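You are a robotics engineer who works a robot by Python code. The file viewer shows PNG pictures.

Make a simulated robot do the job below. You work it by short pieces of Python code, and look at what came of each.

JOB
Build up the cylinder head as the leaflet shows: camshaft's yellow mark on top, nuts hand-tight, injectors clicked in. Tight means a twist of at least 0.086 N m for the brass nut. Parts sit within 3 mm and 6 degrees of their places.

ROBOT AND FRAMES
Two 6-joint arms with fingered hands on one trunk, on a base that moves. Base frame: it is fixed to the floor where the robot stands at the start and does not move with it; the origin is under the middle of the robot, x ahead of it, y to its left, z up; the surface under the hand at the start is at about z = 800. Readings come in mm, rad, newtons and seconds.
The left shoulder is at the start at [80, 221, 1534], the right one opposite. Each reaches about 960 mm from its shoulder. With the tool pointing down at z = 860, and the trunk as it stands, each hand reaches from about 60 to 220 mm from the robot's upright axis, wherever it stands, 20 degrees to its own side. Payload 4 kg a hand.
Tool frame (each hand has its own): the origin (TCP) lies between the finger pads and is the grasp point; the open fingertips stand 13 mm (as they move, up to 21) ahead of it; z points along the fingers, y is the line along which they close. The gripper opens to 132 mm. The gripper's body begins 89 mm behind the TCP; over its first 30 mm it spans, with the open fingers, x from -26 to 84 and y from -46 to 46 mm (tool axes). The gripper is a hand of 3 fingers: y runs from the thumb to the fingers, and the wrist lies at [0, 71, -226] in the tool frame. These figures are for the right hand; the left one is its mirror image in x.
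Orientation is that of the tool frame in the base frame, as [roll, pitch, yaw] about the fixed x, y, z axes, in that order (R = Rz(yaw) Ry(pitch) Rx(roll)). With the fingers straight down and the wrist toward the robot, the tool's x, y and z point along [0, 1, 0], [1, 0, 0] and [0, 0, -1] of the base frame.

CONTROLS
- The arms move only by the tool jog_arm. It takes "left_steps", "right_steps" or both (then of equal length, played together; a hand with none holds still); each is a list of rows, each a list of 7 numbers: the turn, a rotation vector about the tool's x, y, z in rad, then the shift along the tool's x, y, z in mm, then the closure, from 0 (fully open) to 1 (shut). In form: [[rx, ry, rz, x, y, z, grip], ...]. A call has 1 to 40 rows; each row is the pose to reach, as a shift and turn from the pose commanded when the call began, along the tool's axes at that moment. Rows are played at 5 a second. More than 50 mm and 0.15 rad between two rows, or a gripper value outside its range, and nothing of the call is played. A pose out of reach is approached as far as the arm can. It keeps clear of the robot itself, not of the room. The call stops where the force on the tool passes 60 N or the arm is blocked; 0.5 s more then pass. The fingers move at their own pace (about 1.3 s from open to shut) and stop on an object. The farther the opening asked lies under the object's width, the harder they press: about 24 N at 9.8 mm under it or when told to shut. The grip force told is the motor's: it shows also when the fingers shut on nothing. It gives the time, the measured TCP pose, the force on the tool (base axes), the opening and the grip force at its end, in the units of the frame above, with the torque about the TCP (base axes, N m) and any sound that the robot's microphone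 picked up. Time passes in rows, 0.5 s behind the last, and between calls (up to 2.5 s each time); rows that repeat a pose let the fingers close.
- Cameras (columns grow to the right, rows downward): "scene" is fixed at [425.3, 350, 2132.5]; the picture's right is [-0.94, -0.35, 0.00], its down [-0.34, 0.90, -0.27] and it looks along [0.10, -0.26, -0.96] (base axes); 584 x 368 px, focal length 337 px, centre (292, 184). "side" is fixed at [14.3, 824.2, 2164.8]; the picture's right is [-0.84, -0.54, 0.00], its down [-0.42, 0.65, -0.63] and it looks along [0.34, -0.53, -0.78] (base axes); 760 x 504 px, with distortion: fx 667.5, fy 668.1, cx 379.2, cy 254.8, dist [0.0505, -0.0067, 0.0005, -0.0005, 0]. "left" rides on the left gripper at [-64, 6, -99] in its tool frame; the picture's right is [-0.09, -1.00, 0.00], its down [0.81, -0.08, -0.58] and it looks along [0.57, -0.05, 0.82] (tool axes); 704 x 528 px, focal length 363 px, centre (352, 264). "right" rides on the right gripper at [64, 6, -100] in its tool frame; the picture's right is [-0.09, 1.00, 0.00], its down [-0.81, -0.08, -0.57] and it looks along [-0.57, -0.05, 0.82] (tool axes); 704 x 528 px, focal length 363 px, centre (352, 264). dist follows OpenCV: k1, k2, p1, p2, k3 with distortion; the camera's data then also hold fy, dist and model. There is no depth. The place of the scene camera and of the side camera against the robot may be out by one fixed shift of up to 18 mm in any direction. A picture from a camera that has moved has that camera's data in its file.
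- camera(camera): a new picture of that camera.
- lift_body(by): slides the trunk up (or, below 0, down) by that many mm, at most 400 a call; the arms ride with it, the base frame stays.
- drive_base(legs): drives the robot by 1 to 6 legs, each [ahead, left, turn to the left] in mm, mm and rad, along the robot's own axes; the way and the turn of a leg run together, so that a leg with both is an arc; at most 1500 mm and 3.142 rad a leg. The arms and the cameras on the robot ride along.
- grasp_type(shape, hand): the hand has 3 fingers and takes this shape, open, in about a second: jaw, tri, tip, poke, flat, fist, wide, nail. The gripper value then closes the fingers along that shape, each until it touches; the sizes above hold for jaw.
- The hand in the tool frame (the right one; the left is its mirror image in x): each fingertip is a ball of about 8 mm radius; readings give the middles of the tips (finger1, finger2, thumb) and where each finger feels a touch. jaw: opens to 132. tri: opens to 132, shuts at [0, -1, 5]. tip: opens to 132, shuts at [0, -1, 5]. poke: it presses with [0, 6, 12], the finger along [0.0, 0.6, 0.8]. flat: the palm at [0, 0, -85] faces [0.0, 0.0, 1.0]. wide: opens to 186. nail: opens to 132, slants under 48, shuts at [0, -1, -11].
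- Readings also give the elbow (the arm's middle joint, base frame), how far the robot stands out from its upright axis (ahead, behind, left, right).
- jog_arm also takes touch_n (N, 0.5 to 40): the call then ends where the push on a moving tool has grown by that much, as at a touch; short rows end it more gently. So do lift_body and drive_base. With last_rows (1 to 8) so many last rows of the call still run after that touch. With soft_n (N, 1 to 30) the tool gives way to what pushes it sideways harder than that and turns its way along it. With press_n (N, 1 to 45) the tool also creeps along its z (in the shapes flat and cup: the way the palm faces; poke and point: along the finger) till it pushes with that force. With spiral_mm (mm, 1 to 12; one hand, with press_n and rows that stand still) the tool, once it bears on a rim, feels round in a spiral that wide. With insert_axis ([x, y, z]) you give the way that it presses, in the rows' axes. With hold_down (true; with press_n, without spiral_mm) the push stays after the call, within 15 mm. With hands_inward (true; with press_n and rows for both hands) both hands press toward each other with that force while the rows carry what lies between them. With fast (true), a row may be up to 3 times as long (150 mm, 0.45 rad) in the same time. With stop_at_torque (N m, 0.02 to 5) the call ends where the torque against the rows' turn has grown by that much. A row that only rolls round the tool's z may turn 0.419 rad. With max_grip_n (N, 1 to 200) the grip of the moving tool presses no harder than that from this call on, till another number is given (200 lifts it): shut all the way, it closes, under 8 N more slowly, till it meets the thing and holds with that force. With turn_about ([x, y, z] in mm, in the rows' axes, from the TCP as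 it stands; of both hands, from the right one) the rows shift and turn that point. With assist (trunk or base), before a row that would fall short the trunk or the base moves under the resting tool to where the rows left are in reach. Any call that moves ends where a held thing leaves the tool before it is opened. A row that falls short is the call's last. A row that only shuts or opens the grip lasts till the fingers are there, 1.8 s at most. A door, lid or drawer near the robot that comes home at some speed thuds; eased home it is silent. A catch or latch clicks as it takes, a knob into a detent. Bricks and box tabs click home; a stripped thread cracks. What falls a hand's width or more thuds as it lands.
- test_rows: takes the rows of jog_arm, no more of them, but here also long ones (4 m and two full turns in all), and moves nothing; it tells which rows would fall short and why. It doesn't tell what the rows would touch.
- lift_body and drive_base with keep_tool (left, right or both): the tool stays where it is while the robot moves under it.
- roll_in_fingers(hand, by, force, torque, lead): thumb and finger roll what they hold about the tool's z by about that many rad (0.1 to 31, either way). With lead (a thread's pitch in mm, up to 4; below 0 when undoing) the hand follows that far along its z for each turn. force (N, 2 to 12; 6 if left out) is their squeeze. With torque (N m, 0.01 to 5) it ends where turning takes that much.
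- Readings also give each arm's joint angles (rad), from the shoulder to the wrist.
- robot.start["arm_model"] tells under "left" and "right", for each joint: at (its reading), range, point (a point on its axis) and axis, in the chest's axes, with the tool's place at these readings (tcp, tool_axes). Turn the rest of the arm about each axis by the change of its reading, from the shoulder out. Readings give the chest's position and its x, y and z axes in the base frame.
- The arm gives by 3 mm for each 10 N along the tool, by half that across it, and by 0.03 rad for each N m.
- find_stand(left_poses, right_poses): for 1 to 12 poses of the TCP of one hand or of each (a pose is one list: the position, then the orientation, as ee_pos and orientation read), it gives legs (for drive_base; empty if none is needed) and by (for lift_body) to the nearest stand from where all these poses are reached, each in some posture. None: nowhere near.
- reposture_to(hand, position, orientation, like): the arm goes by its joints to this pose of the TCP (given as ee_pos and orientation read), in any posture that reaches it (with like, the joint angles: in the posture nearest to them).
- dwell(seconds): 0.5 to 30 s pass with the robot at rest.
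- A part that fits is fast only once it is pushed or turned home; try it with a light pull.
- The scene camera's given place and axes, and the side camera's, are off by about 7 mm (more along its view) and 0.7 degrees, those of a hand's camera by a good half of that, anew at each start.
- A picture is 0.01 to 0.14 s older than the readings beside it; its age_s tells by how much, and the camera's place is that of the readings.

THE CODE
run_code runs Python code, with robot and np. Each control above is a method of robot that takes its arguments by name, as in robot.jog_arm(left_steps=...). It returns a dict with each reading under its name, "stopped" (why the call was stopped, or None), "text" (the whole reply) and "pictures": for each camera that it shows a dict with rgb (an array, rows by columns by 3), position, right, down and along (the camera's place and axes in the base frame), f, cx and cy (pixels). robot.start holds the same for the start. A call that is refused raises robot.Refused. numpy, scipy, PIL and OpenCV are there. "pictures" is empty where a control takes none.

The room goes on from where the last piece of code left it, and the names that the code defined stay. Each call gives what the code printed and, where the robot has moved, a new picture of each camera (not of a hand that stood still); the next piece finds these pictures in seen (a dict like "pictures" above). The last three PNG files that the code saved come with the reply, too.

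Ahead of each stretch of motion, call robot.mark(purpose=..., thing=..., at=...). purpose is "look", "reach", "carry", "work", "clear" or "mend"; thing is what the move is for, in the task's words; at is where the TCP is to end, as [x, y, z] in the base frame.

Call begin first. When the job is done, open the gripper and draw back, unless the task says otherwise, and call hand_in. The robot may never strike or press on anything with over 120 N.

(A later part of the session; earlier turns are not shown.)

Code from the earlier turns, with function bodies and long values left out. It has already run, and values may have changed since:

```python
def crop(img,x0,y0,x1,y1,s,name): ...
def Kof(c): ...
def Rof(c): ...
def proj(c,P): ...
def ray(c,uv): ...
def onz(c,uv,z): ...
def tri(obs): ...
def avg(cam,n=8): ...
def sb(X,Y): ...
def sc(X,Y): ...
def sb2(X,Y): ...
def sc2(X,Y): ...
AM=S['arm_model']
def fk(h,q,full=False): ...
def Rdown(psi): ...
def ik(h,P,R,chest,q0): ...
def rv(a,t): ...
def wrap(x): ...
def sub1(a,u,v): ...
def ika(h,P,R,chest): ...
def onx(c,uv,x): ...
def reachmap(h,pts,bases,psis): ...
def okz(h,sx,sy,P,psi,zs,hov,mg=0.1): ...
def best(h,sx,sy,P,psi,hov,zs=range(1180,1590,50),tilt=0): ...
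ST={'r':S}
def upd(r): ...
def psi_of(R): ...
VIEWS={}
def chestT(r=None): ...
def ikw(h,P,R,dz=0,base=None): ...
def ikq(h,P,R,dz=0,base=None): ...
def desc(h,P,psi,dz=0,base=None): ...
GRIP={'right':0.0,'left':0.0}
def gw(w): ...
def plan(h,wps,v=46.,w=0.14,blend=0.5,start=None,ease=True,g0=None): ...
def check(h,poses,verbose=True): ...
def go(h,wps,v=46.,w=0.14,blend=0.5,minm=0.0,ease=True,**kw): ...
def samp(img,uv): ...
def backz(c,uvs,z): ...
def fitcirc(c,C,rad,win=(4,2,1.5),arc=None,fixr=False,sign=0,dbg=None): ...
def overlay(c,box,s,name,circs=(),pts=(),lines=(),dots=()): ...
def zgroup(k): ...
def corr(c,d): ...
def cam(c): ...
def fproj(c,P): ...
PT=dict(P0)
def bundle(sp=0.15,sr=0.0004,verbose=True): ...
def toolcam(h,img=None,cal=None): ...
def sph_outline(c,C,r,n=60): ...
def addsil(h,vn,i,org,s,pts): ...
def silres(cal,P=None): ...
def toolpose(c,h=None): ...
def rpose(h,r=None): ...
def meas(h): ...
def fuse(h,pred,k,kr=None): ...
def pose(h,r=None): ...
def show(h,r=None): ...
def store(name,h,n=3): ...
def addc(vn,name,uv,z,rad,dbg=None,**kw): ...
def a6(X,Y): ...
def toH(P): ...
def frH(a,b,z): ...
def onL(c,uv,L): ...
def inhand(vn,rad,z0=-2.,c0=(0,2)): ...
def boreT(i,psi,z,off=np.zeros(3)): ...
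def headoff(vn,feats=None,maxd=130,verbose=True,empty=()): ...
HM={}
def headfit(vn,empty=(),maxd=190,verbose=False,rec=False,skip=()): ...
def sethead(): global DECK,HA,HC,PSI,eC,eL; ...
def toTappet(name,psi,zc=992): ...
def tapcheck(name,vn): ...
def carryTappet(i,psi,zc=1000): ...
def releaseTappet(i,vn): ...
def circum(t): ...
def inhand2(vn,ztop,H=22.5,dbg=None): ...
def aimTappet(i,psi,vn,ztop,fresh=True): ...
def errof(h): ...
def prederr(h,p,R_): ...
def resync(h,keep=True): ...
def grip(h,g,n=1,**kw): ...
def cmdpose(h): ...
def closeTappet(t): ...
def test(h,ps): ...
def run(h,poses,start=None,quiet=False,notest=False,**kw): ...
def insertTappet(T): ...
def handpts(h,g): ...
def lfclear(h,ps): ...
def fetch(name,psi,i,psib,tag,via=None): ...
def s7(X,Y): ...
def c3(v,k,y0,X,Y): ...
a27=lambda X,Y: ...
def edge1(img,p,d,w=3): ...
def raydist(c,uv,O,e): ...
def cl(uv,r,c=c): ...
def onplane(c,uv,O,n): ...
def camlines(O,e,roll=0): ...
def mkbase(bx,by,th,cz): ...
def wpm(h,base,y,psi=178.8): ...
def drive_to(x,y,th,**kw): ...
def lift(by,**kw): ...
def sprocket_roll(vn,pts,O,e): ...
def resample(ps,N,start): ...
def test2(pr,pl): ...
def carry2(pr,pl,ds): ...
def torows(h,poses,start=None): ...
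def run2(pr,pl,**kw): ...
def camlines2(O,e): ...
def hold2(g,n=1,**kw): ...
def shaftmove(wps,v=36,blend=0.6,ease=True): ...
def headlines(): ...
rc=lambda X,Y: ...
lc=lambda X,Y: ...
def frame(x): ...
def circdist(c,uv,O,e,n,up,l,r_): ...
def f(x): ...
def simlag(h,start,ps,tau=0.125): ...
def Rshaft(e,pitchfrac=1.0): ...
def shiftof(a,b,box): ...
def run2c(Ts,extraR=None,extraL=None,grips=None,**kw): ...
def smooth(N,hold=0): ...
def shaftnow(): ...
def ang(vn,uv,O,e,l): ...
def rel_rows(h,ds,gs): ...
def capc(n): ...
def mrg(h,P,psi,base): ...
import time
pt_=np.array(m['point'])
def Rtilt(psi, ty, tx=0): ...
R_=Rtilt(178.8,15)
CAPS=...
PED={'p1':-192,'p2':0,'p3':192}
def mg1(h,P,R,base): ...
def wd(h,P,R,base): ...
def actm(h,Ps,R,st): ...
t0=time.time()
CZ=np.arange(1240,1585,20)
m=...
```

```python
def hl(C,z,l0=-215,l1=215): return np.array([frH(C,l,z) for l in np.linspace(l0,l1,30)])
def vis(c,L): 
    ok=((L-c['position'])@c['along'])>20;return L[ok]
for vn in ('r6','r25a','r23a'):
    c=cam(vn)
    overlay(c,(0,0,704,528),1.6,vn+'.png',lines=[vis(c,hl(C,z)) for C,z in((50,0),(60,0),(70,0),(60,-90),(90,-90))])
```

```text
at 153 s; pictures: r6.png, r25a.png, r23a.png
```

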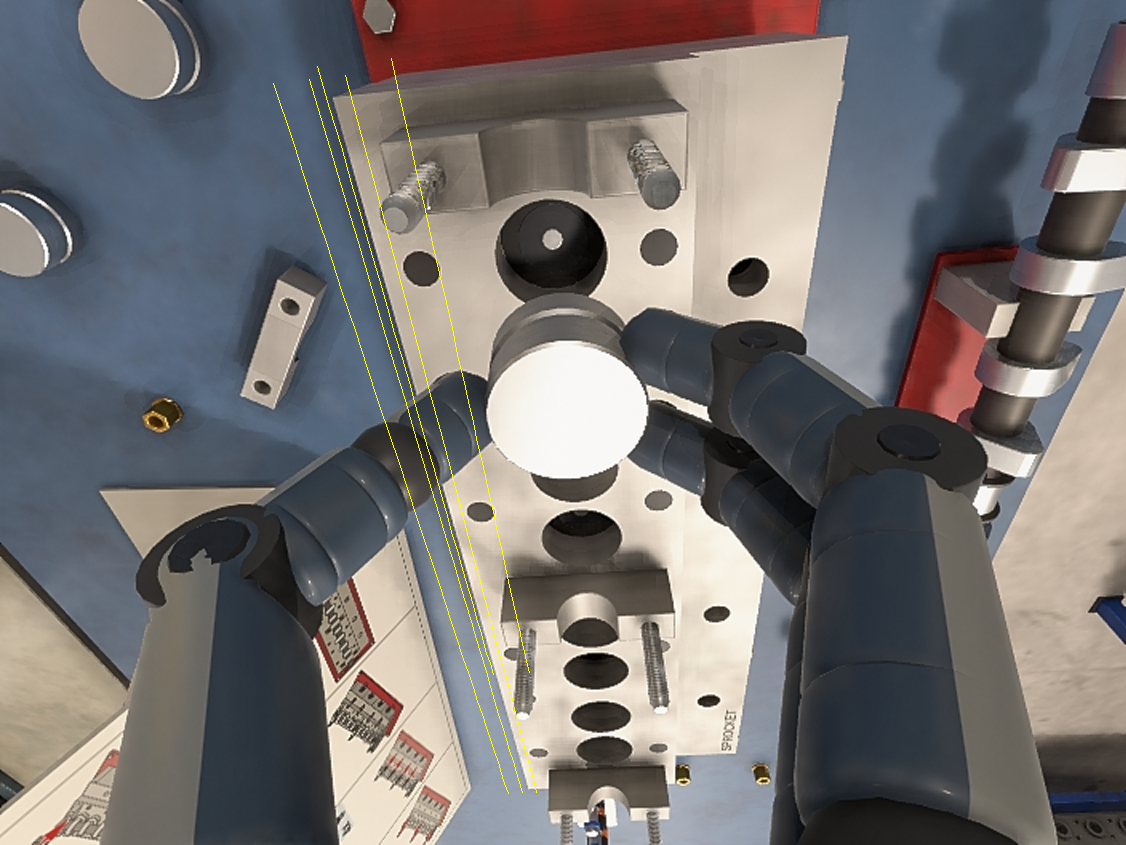

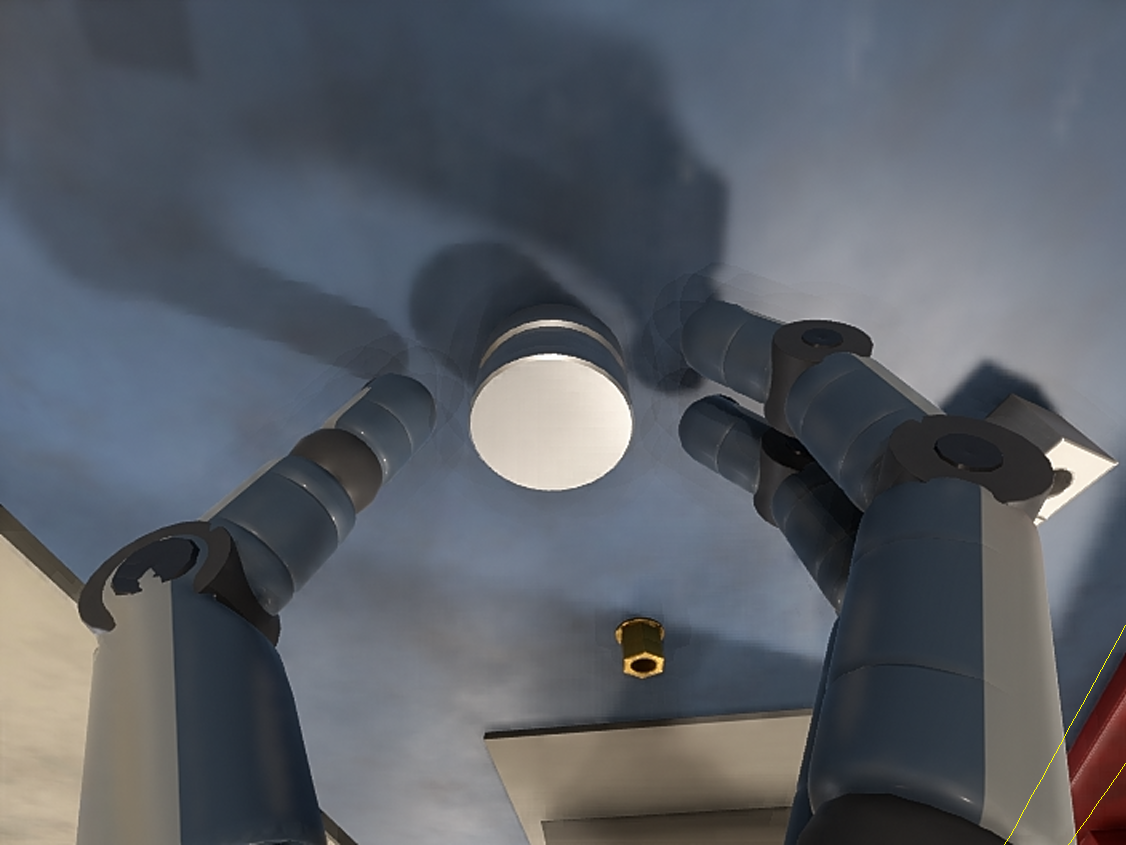

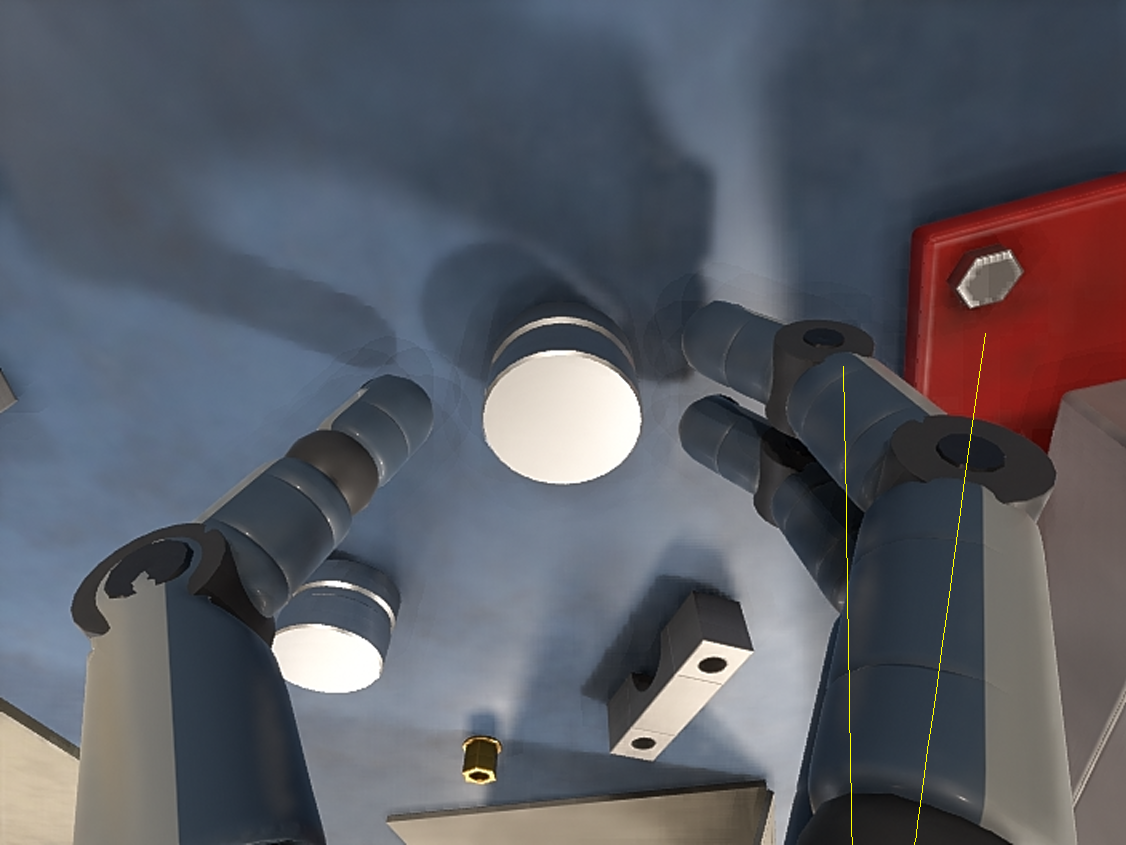

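```python
PR,RR=pose('right');PL,RL=pose('left');print(PR,PL,GRIP)
A=(34,-75,0.96)
def arcpts(p0,p1,n=8):
    x0,y0,t0=p0;x,y,th=p1;d=th-t0;D=np.array([x-x0,y-y0,0.]);k=1 if abs(d)<1e-3 else (d/2)/np.sin(d/2);v=k*rv([0,0,1],-t0-d/2)@D
    out=[];p=np.array([x0,y0,0.]);N=200
    for i in range(N):
        p=p+rv([0,0,1],t0+d*(i+.5)/N)@v/N
        if (i+1)%(N//n)==0: out.append((p[0],p[1],t0+d*(i+1)/N))
    return out
def support(th): return max(150*np.cos(th)+130*abs(np.sin(th))+120,-170*np.cos(th)+130*abs(np.sin(th))+120)
cur=ST['r']['robot x, y, heading']
for z,psi in((990,125),(990,140),(970,130)):
    print(z,psi,[desc('right',np.array([765,-90,z]),psi,0,mkbase(*s,1579)) for s in [cur]+arcpts(cur,A,4)],'| after lift',desc('right',np.array([765,-90,z-90]),psi,0,mkbase(*A,1489)))
print([(np.round(s,2).tolist(),round(s[0]+support(s[2]))) for s in arcpts(cur,A)])
for P_,psi,tx in(([480,500,1240],-140,0),([500,520,1240],-140,25),([520,520,1240],-130,30),([520,520,1240],-130,-30)):
    R_=Rtilt(psi,0,tx);s=ikq('left',np.array(P_),R_);print(P_,psi,tx,R_[:,2],s)
```

```text
[619.46 -34.86 924.75] [624.76 153.96 924.76] {'right': 0.5454545454545454, 'left': 0.6060606060606061}
990 125 ['0.67j3 e1314', '0.76j5 e1282', '0.69j5 e1257', '0.65j5 e1239', '0.62j5 e1225'] | after lift 0.62j5 e1135
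990 140 ['0.80j3 e1294', '0.89j5 e1268', '0.83j5 e1248', '0.79j5 e1232', '0.77j5 e1220'] | after lift 0.77j5 e1130
970 130 ['0.59j3 e1316', '0.84j3 e1281', '0.79j5 e1256', '0.74j5 e1237', '0.72j5 e1224'] | after lift 0.72j5 e1134
[([42.23, 62.38, 0.13], 328), ([34.08, 43.87, 0.25], 332), ([28.18, 24.53, 0.37], 335), ([24.6, 4.63, 0.49], 338), ([23.39, -15.56, 0.61], 341), ([24.57, -35.74, 0.72], 343), ([28.12, -55.65, 0.84], 345), ([34.0, -75.0, 0.96], 347)]
[480, 500, 1240] -140 0 [ 0.  0. -1.] None
[500, 520, 1240] -140 25 [ 0.32  0.27 -0.91] (array([ 0.43, -0.1 ,  0.  ,  2.45, -0.25, -1.23, -2.95]), np.float64(0.05353077482565549), 6, array([ 132.83,  301.63, 1202.5 ]))
[520, 520, 1240] -130 30 [ 0.32  0.38 -0.87] (array([ 0.29, -0.09,  0.  ,  2.38, -0.58, -1.2 , -2.69]), np.float64(0.1859855725595243), 3, array([ 138.77,  303.6 , 1202.54]))
[520, 520, 1240] -130 -30 [-0.32 -0.38 -0.87] None
at 153 s; pictures: none, as the robot has not moved
```

```python
print(ST['r']['left_joint angles'],ST['r']['right_joint angles'])
for P_,psi,tx in(([560,540,1220],-120,25),([560,520,1200],-130,20),([580,500,1200],-140,20),([600,480,1200],-145,25)):
    R_=Rtilt(psi,0,tx);s=ikq('left',np.array(P_),R_);print(P_,psi,tx,R_[:,2],s)
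PARK=(np.array([590,500,1210.]),Rtilt(-135,0,22))
pl=plan('left',[(PL+[0,0,75],RL,gw(56)),(PL+[-5,40,125],RL,gw(56)),(*PARK,gw(56))],v=46)
pr=plan('right',[(PR+[0,0,62],RR,gw(62)),(np.array([690,-60,1003.]),Rdown(160),gw(80)),(np.array([768,-88,990.]),Rdown(128),gw(98))],v=30)
print(len(pl),len(pr));check('left',pl);check('right',pr);print(lfclear('right',pr),lfclear('left',pl))
for p,r,g in pl[:6]: print(p,round(psi_of(r)))
for p,r,g in pr: print(p,round(psi_of(r)),round(132*(1-g)))
```

```text
[-0.25, 0.14, 0.0, 1.347, -0.072, -0.766, -2.665] [-0.251, 0.105, 0.0, 1.401, -0.257, -0.806, -2.758]
[560, 540, 1220] -120 25 [ 0.21  0.37 -0.91] (array([ 0.27,  0.09,  0.  ,  2.16, -0.7 , -1.33, -2.55]), np.float64(0.402892567495686), 3, array([ 201.64,  321.63, 1209.18]))
[560, 520, 1200] -130 20 [ 0.22  0.26 -0.94] (array([ 0.3 ,  0.05,  0.  ,  2.18, -0.5 , -1.3 , -2.69]), np.float64(0.309923121601019), 6, array([ 189.02,  319.93, 1207.01]))
[580, 500, 1200] -140 20 [ 0.26  0.22 -0.94] (array([ 0.3 ,  0.06,  0.  ,  2.18, -0.36, -1.24, -2.82]), np.float64(0.18545302407974118), 6, array([ 190.47,  319.89, 1207.22]))
[600, 480, 1200] -145 25 [ 0.35  0.24 -0.91] (array([ 0.24,  0.02,  0.  ,  2.17, -0.36, -1.11, -2.82]), np.float64(0.18322612645298797), 6, array([ 179.15,  313.76, 1205.43]))
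12 10
12 rows; min margin 0.23 j6 at row 3; elbow min 1206; max joint step 0.14
10 rows; min margin 0.21 j6 at row 1; elbow min 1210; max joint step 0.19
99.11167441472531 146.82430516748204
[624.74 154.05 951.23] -174
[624.2  158.44 993.85] -174
[ 621.61  179.48 1030.16] -173
[ 618.04  212.1  1058.13] -171
[ 614.26  250.45 1079.32] -166
[ 610.47  289.44 1099.75] -161
[619.46 -34.86 941.96] 179 61
[620.46 -35.22 969.81] 179 61
[632.62 -39.55 988.1 ] 176 65
[657.5  -48.42 995.49] 169 72
[ 683.05  -57.53 1000.56] 162 78
[ 704.28  -65.13 1000.45] 154 83
[723.11 -71.88 997.48] 146 88
[741.81 -78.6  994.36] 139 92
[760.52 -85.31 991.25] 131 96
[768. -88. 990.] 128 98
at 153 s; pictures: none, as the robot has not moved
```

```python
PARK=(np.array([565,440,1195.]),Rtilt(-138,0,22))
pl=plan('left',[(PL+[0,0,75],RL,gw(54)),(PL+[-5,40,125],RL,gw(54)),(*PARK,gw(54))],v=46)
N=max(len(pl),len(pr));pl=resample(pl,N,pose('left'));pr=resample(pr,N,pose('right'))
check('left',pl);check('right',pr)
robot.mark(purpose='clear',thing='camshaft',at=[768,-88,990])
r=run2(pr,pl)
store('r48','right');store('l14','left')
```

```text
11 rows; min margin 0.24 j6 at row 3; elbow min 1203; max joint step 0.14
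11 rows; min margin 0.21 j6 at row 1; elbow min 1210; max joint step 0.17
right t 155.5 stop: None P [767.48 -87.46 989.96] psi 127.91 z [-0.0015, 0.0015] inn [-0.74  0.77 -0.06] F [-0.3, -0.6, 0.3] T [0.0, 0.0, 0.0] w 99.7 gf 0.0
   tips [[11.4, 57.4, 5.2], [-12.3, 56.0, 5.7], [-0.1, -58.5, 3.9]] chest z 1579.3 {}
left t 155.5 stop: None P [ 565.7   440.15 1195.71] psi -138.02 z [0.2807, 0.247] inn [1.01 0.21 1.02] F [0.2, 0.3, -0.1] T [-0.03, -0.01, -0.04] w 54.2 gf 0.1
   tips [[-11.8, 35.2, 5.0], [12.1, 35.0, 4.7], [0.2, -36.6, 3.3]] chest z 1579.3 {}
at 155 s; pictures: scene, right, left, side
```

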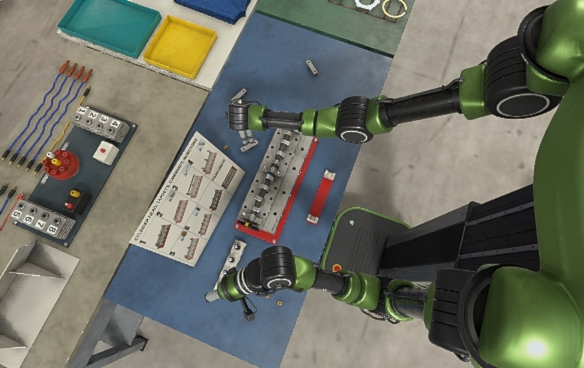

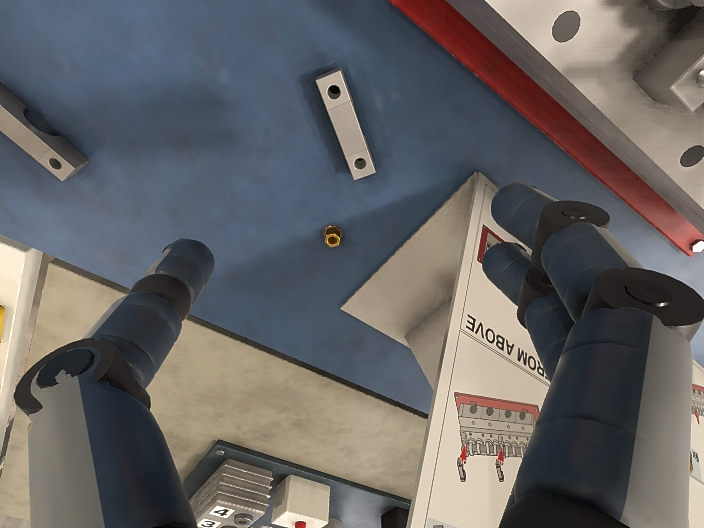

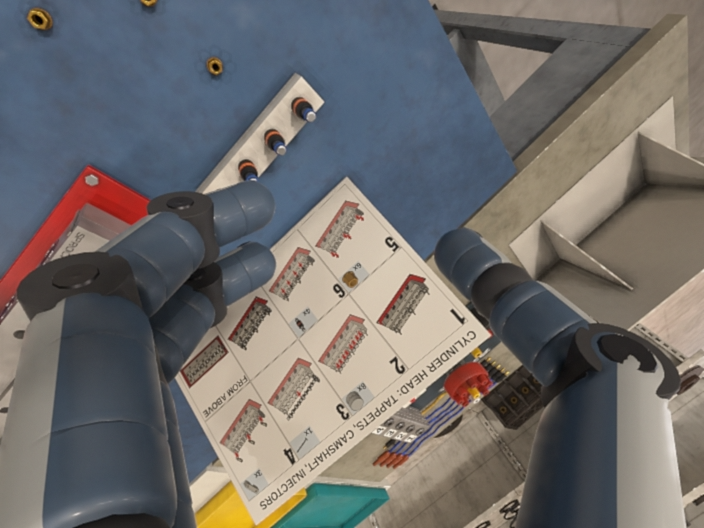

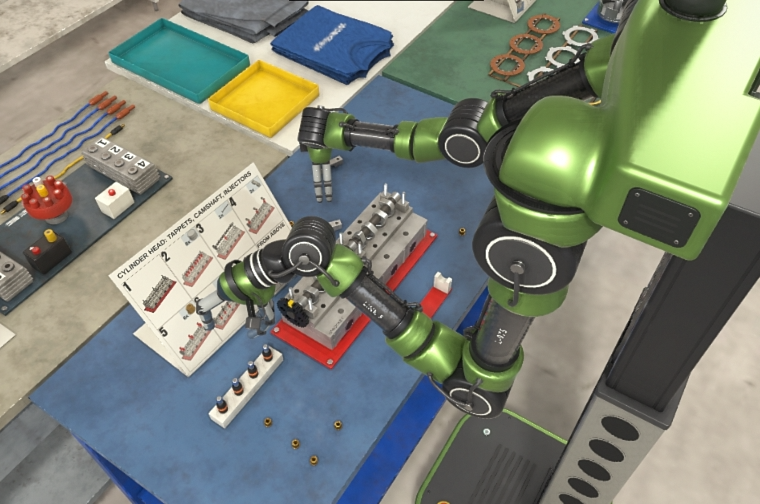

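```python
robot.mark(purpose='reach',thing='cap',at=[771,-88,815])
r=drive_to(*A,keep_tool='right')
print(r['text'][:1500])
show('right');show('left')
```

```text
drive None [35.9, -74.1, 0.957] [38.9, -72.2, 1577.2] 163.6
clock: 163.6
left_ee_pos: [38.7, 550.6, 1196.4]
left_orientation: [-2.758, -0.002, 0.113]
left_ft_force: [-0.2, 0.5, 0.2]
left_ft_torque: [-0.01, -0.01, 0.02]
left_grip_width: 54.2
left_grip_force: 0.0
left_shape: jaw
left_fingertips: [[-11.8, 35.2, 5.0], [12.1, 35.0, 4.7], [0.2, -36.6, 3.3]]
left_joint angles: [0.112, -0.031, 0.0, 2.255, -0.555, -1.276, -2.644]
left_elbow: [-89.1, 140.4, 1203.2]
right_ee_pos: [768.5, -81.8, 990.9]
right_orientation: [3.141, -0.003, -2.469]
right_ft_force: [0.2, -0.8, 0.5]
right_ft_torque: [-0.02, 0.02, -0.02]
right_grip_width: 99.7
right_grip_force: 0.0
right_shape: jaw
right_fingertips: [[11.4, 57.4, 5.2], [-12.3, 56.0, 5.7], [-0.1, -58.5, 3.9]]
right_joint angles: [0.735, 0.246, 0.0, 1.415, -0.634, -1.363, -1.977]
right_elbow: [388.5, -105.5, 1223.3]
trunk travel left (down, up): [-831.0, 9.0]
robot x, y, heading: [35.9, -74.1, 0.957]
stands out: [560.0, 290.0, 396.0, 683.0]
chest position: [38.9, -72.2, 1577.2]
chest axes: [[0.5716, 0.8205, -0.0022], [-0.8205, 0.5716, 0.0008], [0.0019, 0.0014, 1.0]]
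right t 163.6 stop: None P [768.06 -81.89 990.55] psi 128.58 z [-0.0018, -0.0001] inn [ 1.28 -1.38  1.15] F [0.2, -0.8, 0.5] T [-0.02, 0.02, -0.02] w 99.7 gf 0.0
   tips [[11.4, 57.4, 5.2], [-12.3, 56.0, 5.7], [-0.1, -58.5, 3.9]] chest z 1577.2 {}
left t 163.6 stop: None P [  39.84  550.95 1196.16] psi -83.46 z [-0.0392, 0.3728] inn [ 2.56 -0.36  0.91] F [-0.2, 0.5, 0.2] T [-0.01, -0.01, 0.02] w 54.2 gf 0.0
   tips [[-11.8, 35.2, 5.0], [12.1, 35.0, 4.7], [0.2, -36.6, 3.3]] chest z 1577.2 {}
at 164 s; pictures: scene, right, left, side
```

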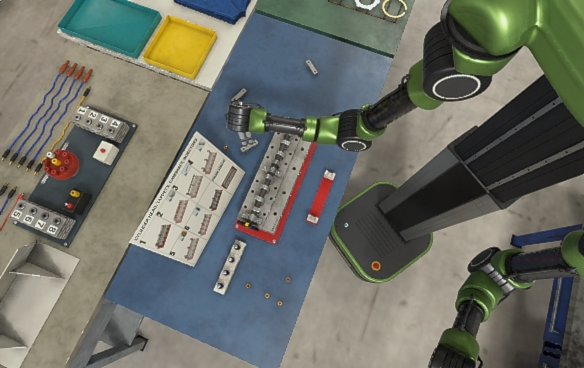

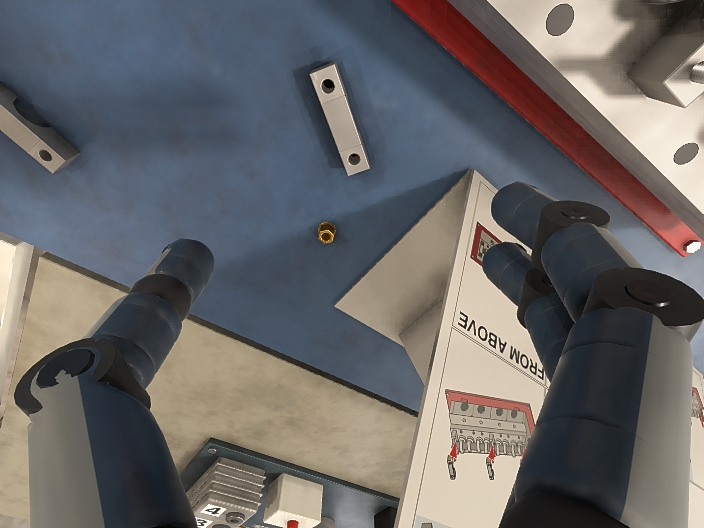

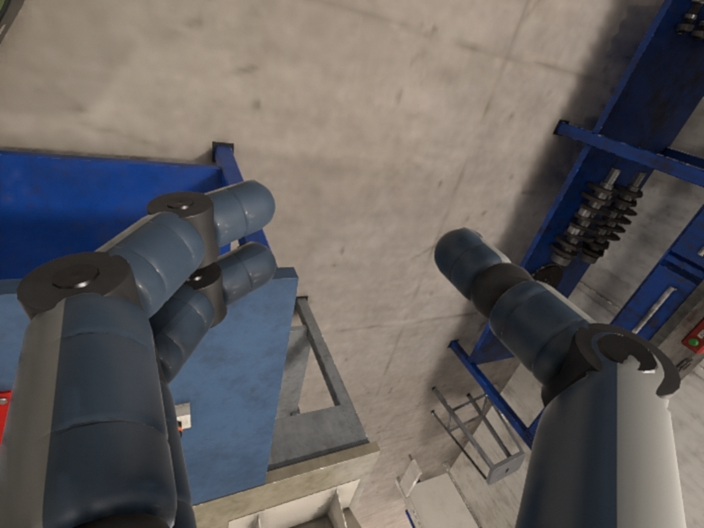

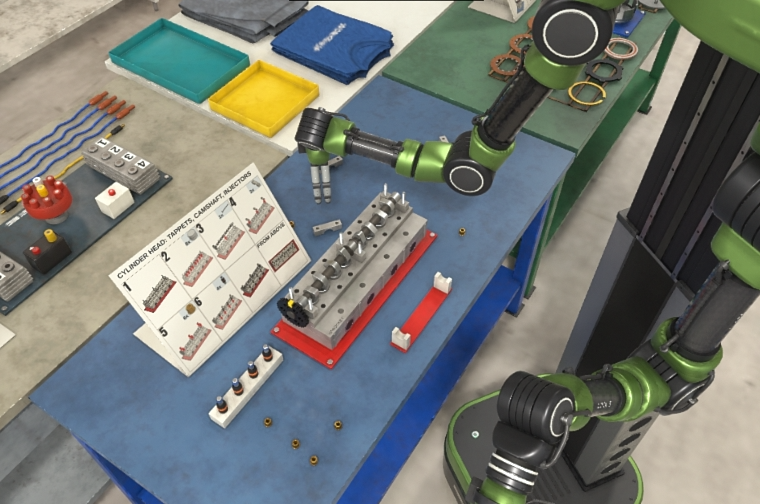

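```python
store('r49','right');store('l15','left')
cl=cam('l15')
print('rack foot',onz(cl,(560,127),0),onz(cl,(452,343),0),'table leg',onz(cl,(222,147),0))
s4=dict(avg('scene',6));s4['hand']='scene';VIEWS['scene4']=s4;cs=cam('scene4')
print(onz(cs,(513,240),0),onz(cs,(548,360),0))
sd=dict(avg('side',8));sd['hand']='side';VIEWS['side4']=sd
print({k:np.round(v,1).tolist() for k,v in PT.items() if k.startswith(('cap','nut'))})
for vn in('r48','r49'):
    for k in('cap3a','cap3b','cap2a','cap2b'):
        c=cam(vn);uv=proj(c,PT[k])[0]
        if 10<uv[0]<694:
            f=fitcirc(c,PT[k],4.4,win=(4,2,1.5),sign=1)
            print(vn,k,uv,None if f is None else (np.round(f[0]-PT[k],2),f[1:]))
    headfit(vn)
crop(sd['rgb'],260,170,450,380,5,'side4.png')
```

```text
rack foot [ 166.08 2176.04    0.  ] [1629.33 2152.69    0.  ] table leg [389.69 636.01  -0.  ]
[-812.47 -360.51    0.  ] [-1128.     253.75     0.  ]
{'cap1a': [674.8, -554.2, 820.3], 'cap1b': [633.0, -520.0, 820.3], 'cap2a': [913.4, -265.1, 820.3], 'cap2b': [892.5, -315.2, 820.3], 'cap3a': [787.0, -66.3, 820.3], 'cap3b': [754.4, -109.4, 820.3], 'nutR': [461.1, -272.0, 811.5], 'nutL': [861.0, -49.5, 811.5], 'nut1': [561.5, 432.0, 811.5]}
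r48 cap3a [360.43 164.21] (array([-0.28, -0.32,  0.  ]), (np.float64(4.465764646724622), 0.11866731706885329, 72))
r48 cap3b [334.26  92.79] (array([-0.22, -0.28,  0.  ]), (np.float64(4.445115880762769), 0.10382716004311225, 72))
r48 cap2a [ 55.55 163.92] (array([ 0.09, -0.28,  0.  ]), (np.float64(4.380455914956465), 0.08948476449264854, 72))
   headfit [-0.67 -0.6   0.32] yaw 0.02 deg ['h3a', 'h4a'] rms 0.02 
r49 cap3a [354.64 159.8 ] (array([-0.16, -0.38,  0.  ]), (np.float64(4.459407015707619), 0.10749218640246562, 72))
r49 cap3b [328.51  87.09] (array([-0.24, -0.44,  0.  ]), (np.float64(4.475335811890037), 0.09756331611524058, 72))
r49 cap2a [ 46.75 155.83] (array([ 0.4 , -0.82,  0.  ]), (np.float64(4.423092696279082), 0.08239467639625907, 72))
   headfit [-0.79 -0.63  0.67] yaw 0.00 deg ['h3a', 'h4a'] rms 0.04
at 164 s; pictures: side4.png
```

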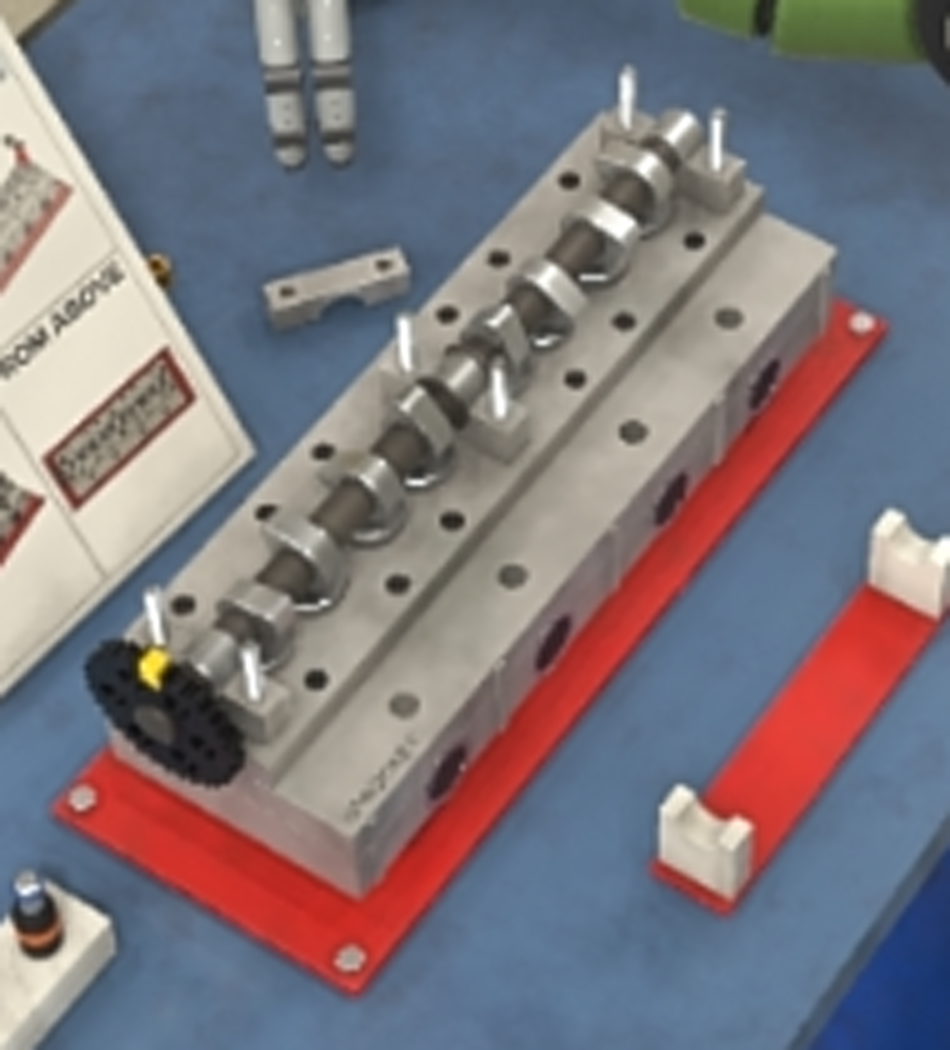

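```python
C3,ax3,_=capc('cap3');print(C3,ax3)
for ty in(0,4,7):
  for dz in(-120,-100,-90,-80,-70):
    def dd(P,psi):
        s=ikq('right',P,Rtilt(psi,ty),dz);return 'X' if s is None else '%.2fj%d'%s[1:3]
    print(ty,dz,[dd(np.r_[C3[:2],z],ax3) for z in(818,835,850,870)],[dd(np.r_[C3[:2],z],ps_) for z,ps_ in((860,70),(900,100),(990,140))],[dd(frH(0,192,z),178.8) for z in(40,100)])
```

```text
[770.67 -87.84 820.31] 52.86413315866784
0 -120 ['0.16j5', '0.09j5', '0.04j5', 'X'] ['0.13j5', '0.30j5', '0.47j5'] ['0.58j5', '0.44j5']
0 -100 ['0.25j5', '0.17j5', '0.11j5', '0.04j5'] ['0.18j5', '0.34j5', '0.52j5'] ['0.63j5', '0.49j5']
0 -90 ['0.30j5', '0.21j5', '0.15j5', '0.08j5'] ['0.21j5', '0.36j5', '0.55j5'] ['0.66j5', '0.51j5']
0 -80 ['0.29j3', '0.26j5', '0.19j5', '0.11j5'] ['0.24j5', '0.39j5', '0.57j5'] ['0.68j5', '0.54j5']
0 -70 ['X', '0.33j5', '0.24j5', '0.15j5'] ['0.28j5', '0.41j5', '0.59j5'] ['0.70j5', '0.56j5']
4 -120 ['0.16j5', '0.10j5', '0.05j5', 'X'] ['0.14j5', '0.34j5', '0.51j5'] ['0.63j5', '0.48j5']
4 -100 ['0.23j5', '0.17j5', '0.11j5', '0.05j5'] ['0.20j5', '0.38j5', '0.56j5'] ['0.68j5', '0.53j5']
4 -90 ['0.28j5', '0.20j5', '0.15j5', '0.08j5'] ['0.23j5', '0.40j5', '0.59j5'] ['0.70j5', '0.55j5']
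4 -80 ['0.33j5', '0.25j5', '0.18j5', '0.11j5'] ['0.25j5', '0.42j5', '0.61j5'] ['0.73j5', '0.58j5']
4 -70 ['0.34j3', '0.29j5', '0.22j5', '0.15j5'] ['0.28j5', '0.45j5', '0.64j5'] ['0.75j5', '0.60j5']
7 -120 ['0.16j5', '0.10j5', '0.06j5', '0.00j5'] ['0.16j5', '0.37j5', '0.54j5'] ['0.66j5', '0.51j5']
7 -100 ['0.23j5', '0.17j5', '0.12j5', '0.06j5'] ['0.21j5', '0.41j5', '0.59j5'] ['0.71j5', '0.56j5']
7 -90 ['0.27j5', '0.20j5', '0.15j5', '0.09j5'] ['0.24j5', '0.43j5', '0.62j5'] ['0.74j5', '0.58j5']
7 -80 ['0.32j5', '0.24j5', '0.19j5', '0.12j5'] ['0.27j5', '0.46j5', '0.64j5'] ['0.76j5', '0.61j5']
7 -70 ['0.38j5', '0.29j5', '0.22j5', '0.15j5'] ['0.30j5', '0.48j5', '0.67j5'] ['0.79j6', '0.64j5']
at 164 s; pictures: none, as the robot has not moved
```

```python
robot.mark(purpose='reach',thing='cap',at=[770.7,-87.8,819.5])
P,R=pose('right');print(lfclear('right',[(P+[0,0,-88],R,GRIP['right'])]))
lift(-88);show('right')
store('r50','right');c=cam('r50');d=[]
for k in('cap3a','cap3b'):
    f=fitcirc(c,PT[k],4.4,win=(5,2,1.5),sign=1);print(k,None if f is None else (np.round(f[0]-PT[k],2),f[1:]));d.append(f[0])
Cc=np.mean(d,0);e_=d[0]-d[1];axc=np.degrees(np.arctan2(e_[1],e_[0]));print(Cc,axc,np.linalg.norm(e_))
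assert np.linalg.norm(Cc-C3)<3
G=np.r_[Cc[:2],819.8]+0.5*Rdown(ax3)[:,1]
ps=plan('right',[(np.r_[G[:2],848],Rdown(ax3+4),gw(94)),(np.r_[G[:2],840],Rdown(ax3),gw(94)),(G,Rdown(ax3),gw(92))],v=20,w=0.135)
check('right',ps);print(lfclear('right',ps))
for p,r_,g in ps: print(p,round(psi_of(r_),1),round(132*(1-g)))
```

```text
61.44839401825956
lift None [38.3, -71.2, 1490.1] [-743.0, 97.0] 165.4
right t 165.4 stop: None P [767.59 -81.62 902.2 ] psi 128.56 z [-0.0014, 0.0005] inn [ 0.55 -0.97  0.62] F [-0.1, -0.2, 0.1] T [0.0, 0.0, -0.02] w 99.7 gf 0.1
   tips [[11.4, 57.4, 5.2], [-12.3, 56.0, 5.7], [-0.1, -58.5, 3.9]] chest z 1490.1 {}
cap3a (array([-0.64,  0.05,  0.  ]), (np.float64(4.489885307640937), 0.12603978014006514, 72))
cap3b (array([-0.56,  0.13,  0.  ]), (np.float64(4.489306999379481), 0.10833573788914824, 72))
[770.07 -87.75 820.31] 52.88383522872004 53.89422411981021
12 rows; min margin 0.20 j5 at row 9; elbow min 1138; max joint step 0.16
22.64594269137028
[767.77 -81.99 898.76] 124.0 98
[768.06 -82.59 893.02] 116.4 97
[768.36 -83.2  887.28] 108.8 97
[768.65 -83.8  881.54] 101.2 96
[768.95 -84.41 875.8 ] 93.6 96
[769.24 -85.02 870.06] 86.0 96
[769.54 -85.62 864.32] 78.5 95
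[769.83 -86.23 858.58] 70.9 95
[770.12 -86.83 852.74] 63.3 94
[770.34 -87.27 844.05] 56.2 94
[770.38 -87.35 827.52] 53.1 93
[770.38 -87.35 819.8 ] 52.9 92
at 165 s; pictures: scene, right, left, side
```

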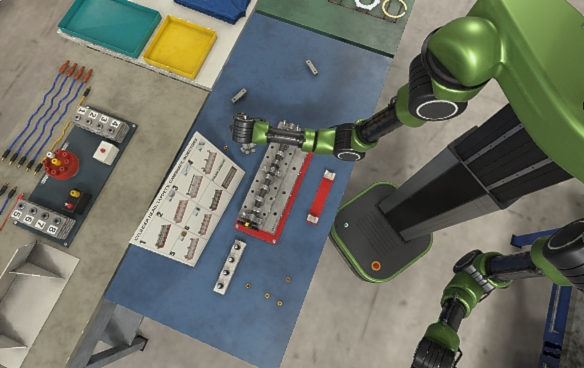

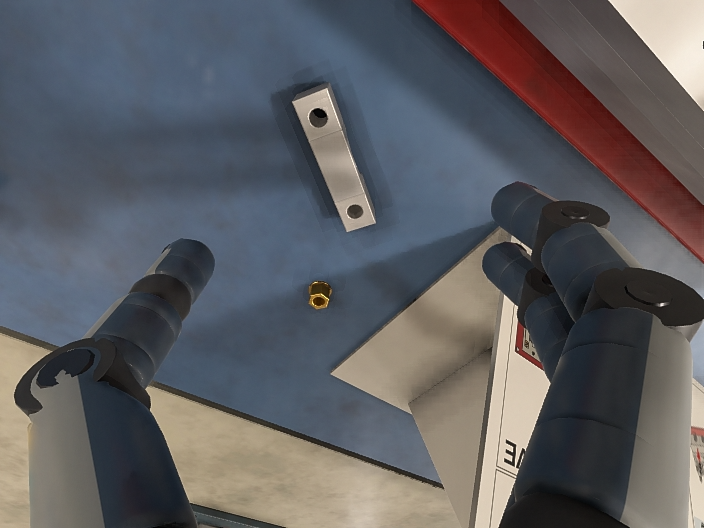

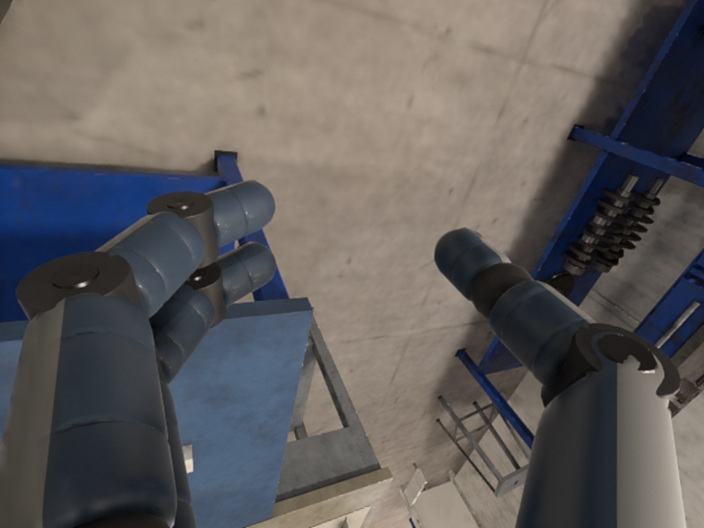

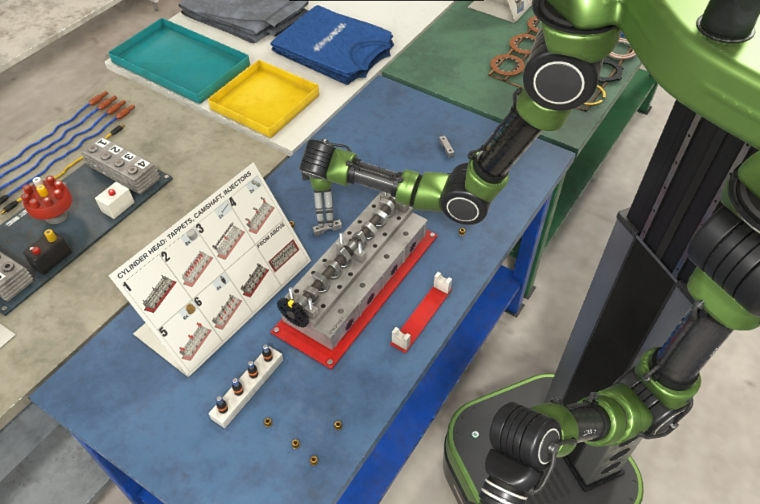

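```python
r=run('right',ps)
def capInHand(vn,guess=None,verbose=True):
    """holes of the cap in the tool frame, both at the same unknown depth, 54 apart"""
    c=toolcam('right',VIEWS[vn]['rgb']);z=guess if guess is not None else -0.5
    x0=0;out=[]
    for it in range(3):
        out=[]
        for sy in(-27,27):
            f=fitcirc(c,np.array([x0,sy,z]),4.4,win=(7,3,1.5) if it==0 else (3,1.5),sign=1)
            if f is None: return None
            out.append(f)
        a,b=out[0][0],out[1][0];k=53.95/np.linalg.norm(a-b);cp=c['position']
        a=cp+(a-cp)*k;b=cp+(b-cp)*k;z=a[2];x0=(a[0]+b[0])/2
    if verbose: print('holes',a,b,'centre',(a+b)/2,'yaw %.2f'%np.degrees(np.arctan2(-(b-a)[0],(b-a)[1])),[np.round(f[1:],2).tolist() for f in out])
    return a,b
store('r51','right');capInHand('r51')
```

```text
right t 169.0 stop: None P [769.7  -87.44 819.55] psi 53.02 z [0.001, -0.0021] inn [-0.97 -0.14 -0.35] F [0.0, -0.7, -0.4] T [0.02, 0.03, 0.03] w 92.5 gf 0.0
   tips [[12.0, 55.2, 5.6], [-12.2, 53.8, 5.7], [-0.5, -54.3, 3.9]] chest z 1490.4 {}
holes [ -0.18 -26.95  -0.55] [-0.57 27.   -0.55] centre [-0.37  0.02 -0.55] yaw 0.42 [[4.47, 0.16, 72.0], [4.47, 0.12, 72.0]]
at 169 s; pictures: scene, right, side
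```

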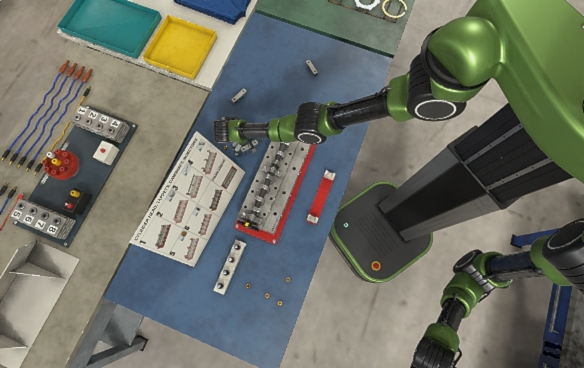

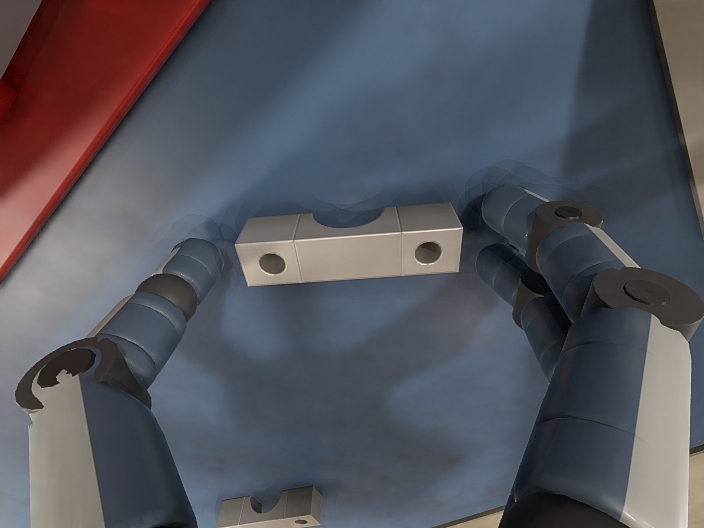

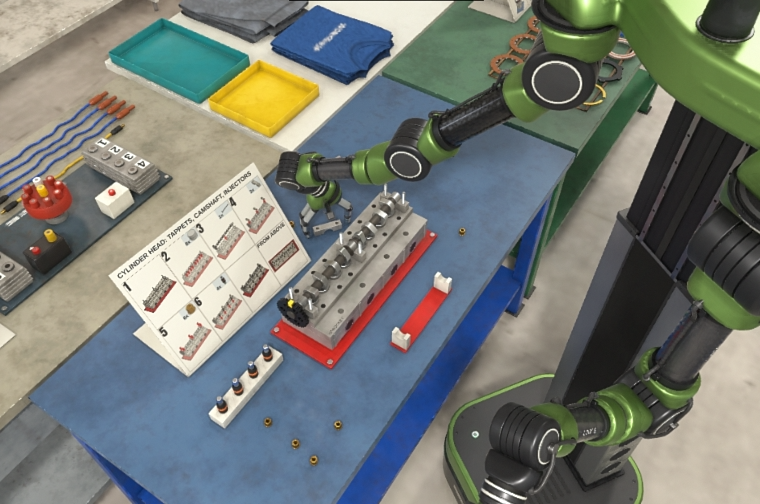

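```python
r=grip('right',gw(62),3,max_grip_n=15)
store('r52','right');capInHand('r52')
```

```text
right t 170.9 stop: None P [769.67 -87.42 819.55] psi 53.03 z [0.0011, -0.0022] inn [-0.22  0.13 -0.05] F [0.2, 0.5, -0.1] T [0.02, -0.02, 0.0] w 65.1 gf 7.3
   tips [[12.2, 36.4, 5.3], [-11.6, 48.0, 5.3], [0.2, -40.1, 4.5]] chest z 1490.4 {'left_mean force': [0.16, -0.1, 0.01], 'right_mean force': [0.04, -0.04, -0.07], 'right_touch': [[4.7, 37.3, 3.5], [-11.1, 41.5, 5.4], [0.0, -34.0, 3.8]]}
holes [  2.64 -27.49  -2.2 ] [ 1.91 26.45 -2.2 ] centre [ 2.28 -0.52 -2.2 ] yaw 0.78 [[4.52, 0.34, 43.0], [3.81, 0.39, 43.0]]
at 171 s; pictures: scene, right, side
```

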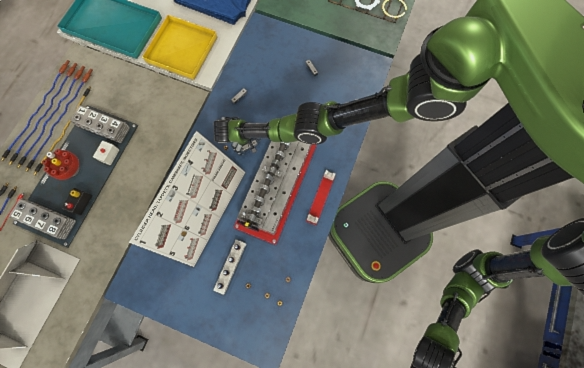

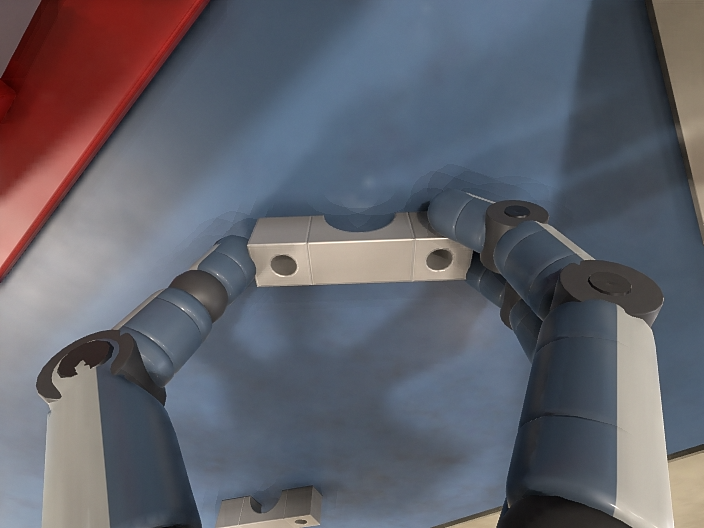

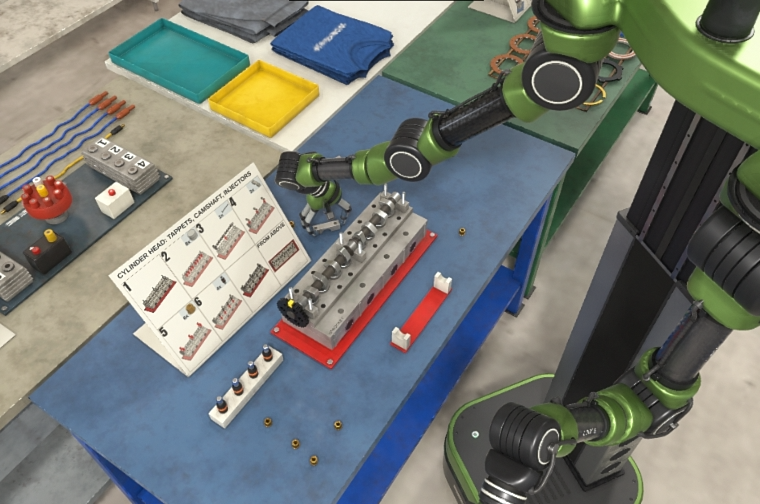

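```python
def capInHand(vn,uvs=None,ab=None,verbose=True):
    c=toolcam('right',VIEWS[vn]['rgb']);cp=c['position']
    if ab is None: ab=[onz(c,uv,-0.5) for uv in uvs]
    a,b=ab
    for it in range(3):
        out=[fitcirc(c,p,4.45,win=(5,2.5,1.5) if it==0 else (2.5,1.5),sign=1) for p in(a,b)]
        if any(f is None for f in out): print('fail');return None
        a,b=out[0][0],out[1][0];k=53.95/np.linalg.norm(a-b)
        a=cp+(a-cp)*k;b=cp+(b-cp)*k
    if verbose: print('holes',a,b,'centre',(a+b)/2,'yaw %.2f'%np.degrees(np.arctan2(-(b-a)[0],(b-a)[1])),[np.round(f[1:],2).tolist() for f in out])
    return a,b
AB=capInHand('r52',[(284,264),(440,259)])
def capedges(T):
    R,o=T;w,l,hh=9,38,17.5
    P=lambda x,y,z:o+R@np.array([x,y,z])
    L=[[P(w,-l,0),P(w,l,0),P(-w,l,0),P(-w,-l,0),P(w,-l,0)],[P(w,-l,0),P(w,-l,hh),P(w,-13.3,hh)],[P(w,l,0),P(w,l,hh),P(w,13.3,hh)]]
    t=np.linspace(0,np.pi,20);L.append([P(w,13.3*np.cos(a),hh-13.3*np.sin(a)) for a in t])
    return [np.array(x) for x in L]
a_,b_=AB;T_=(rv([0,0,1],np.arctan2(-(b_-a_)[0],(b_-a_)[1])),(a_+b_)/2)
overlay(toolcam('right',VIEWS['r52']['rgb']),(210,170,530,320),5,'cap.png',lines=capedges(T_));None
```

```text
holes [ -0.99 -22.99  -0.81] [-3.65 30.89 -0.81] centre [-2.32  3.95 -0.81] yaw 2.82 [[4.48, 0.15, 72.0], [4.43, 0.15, 72.0]]
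at 171 s; pictures: cap.png
```

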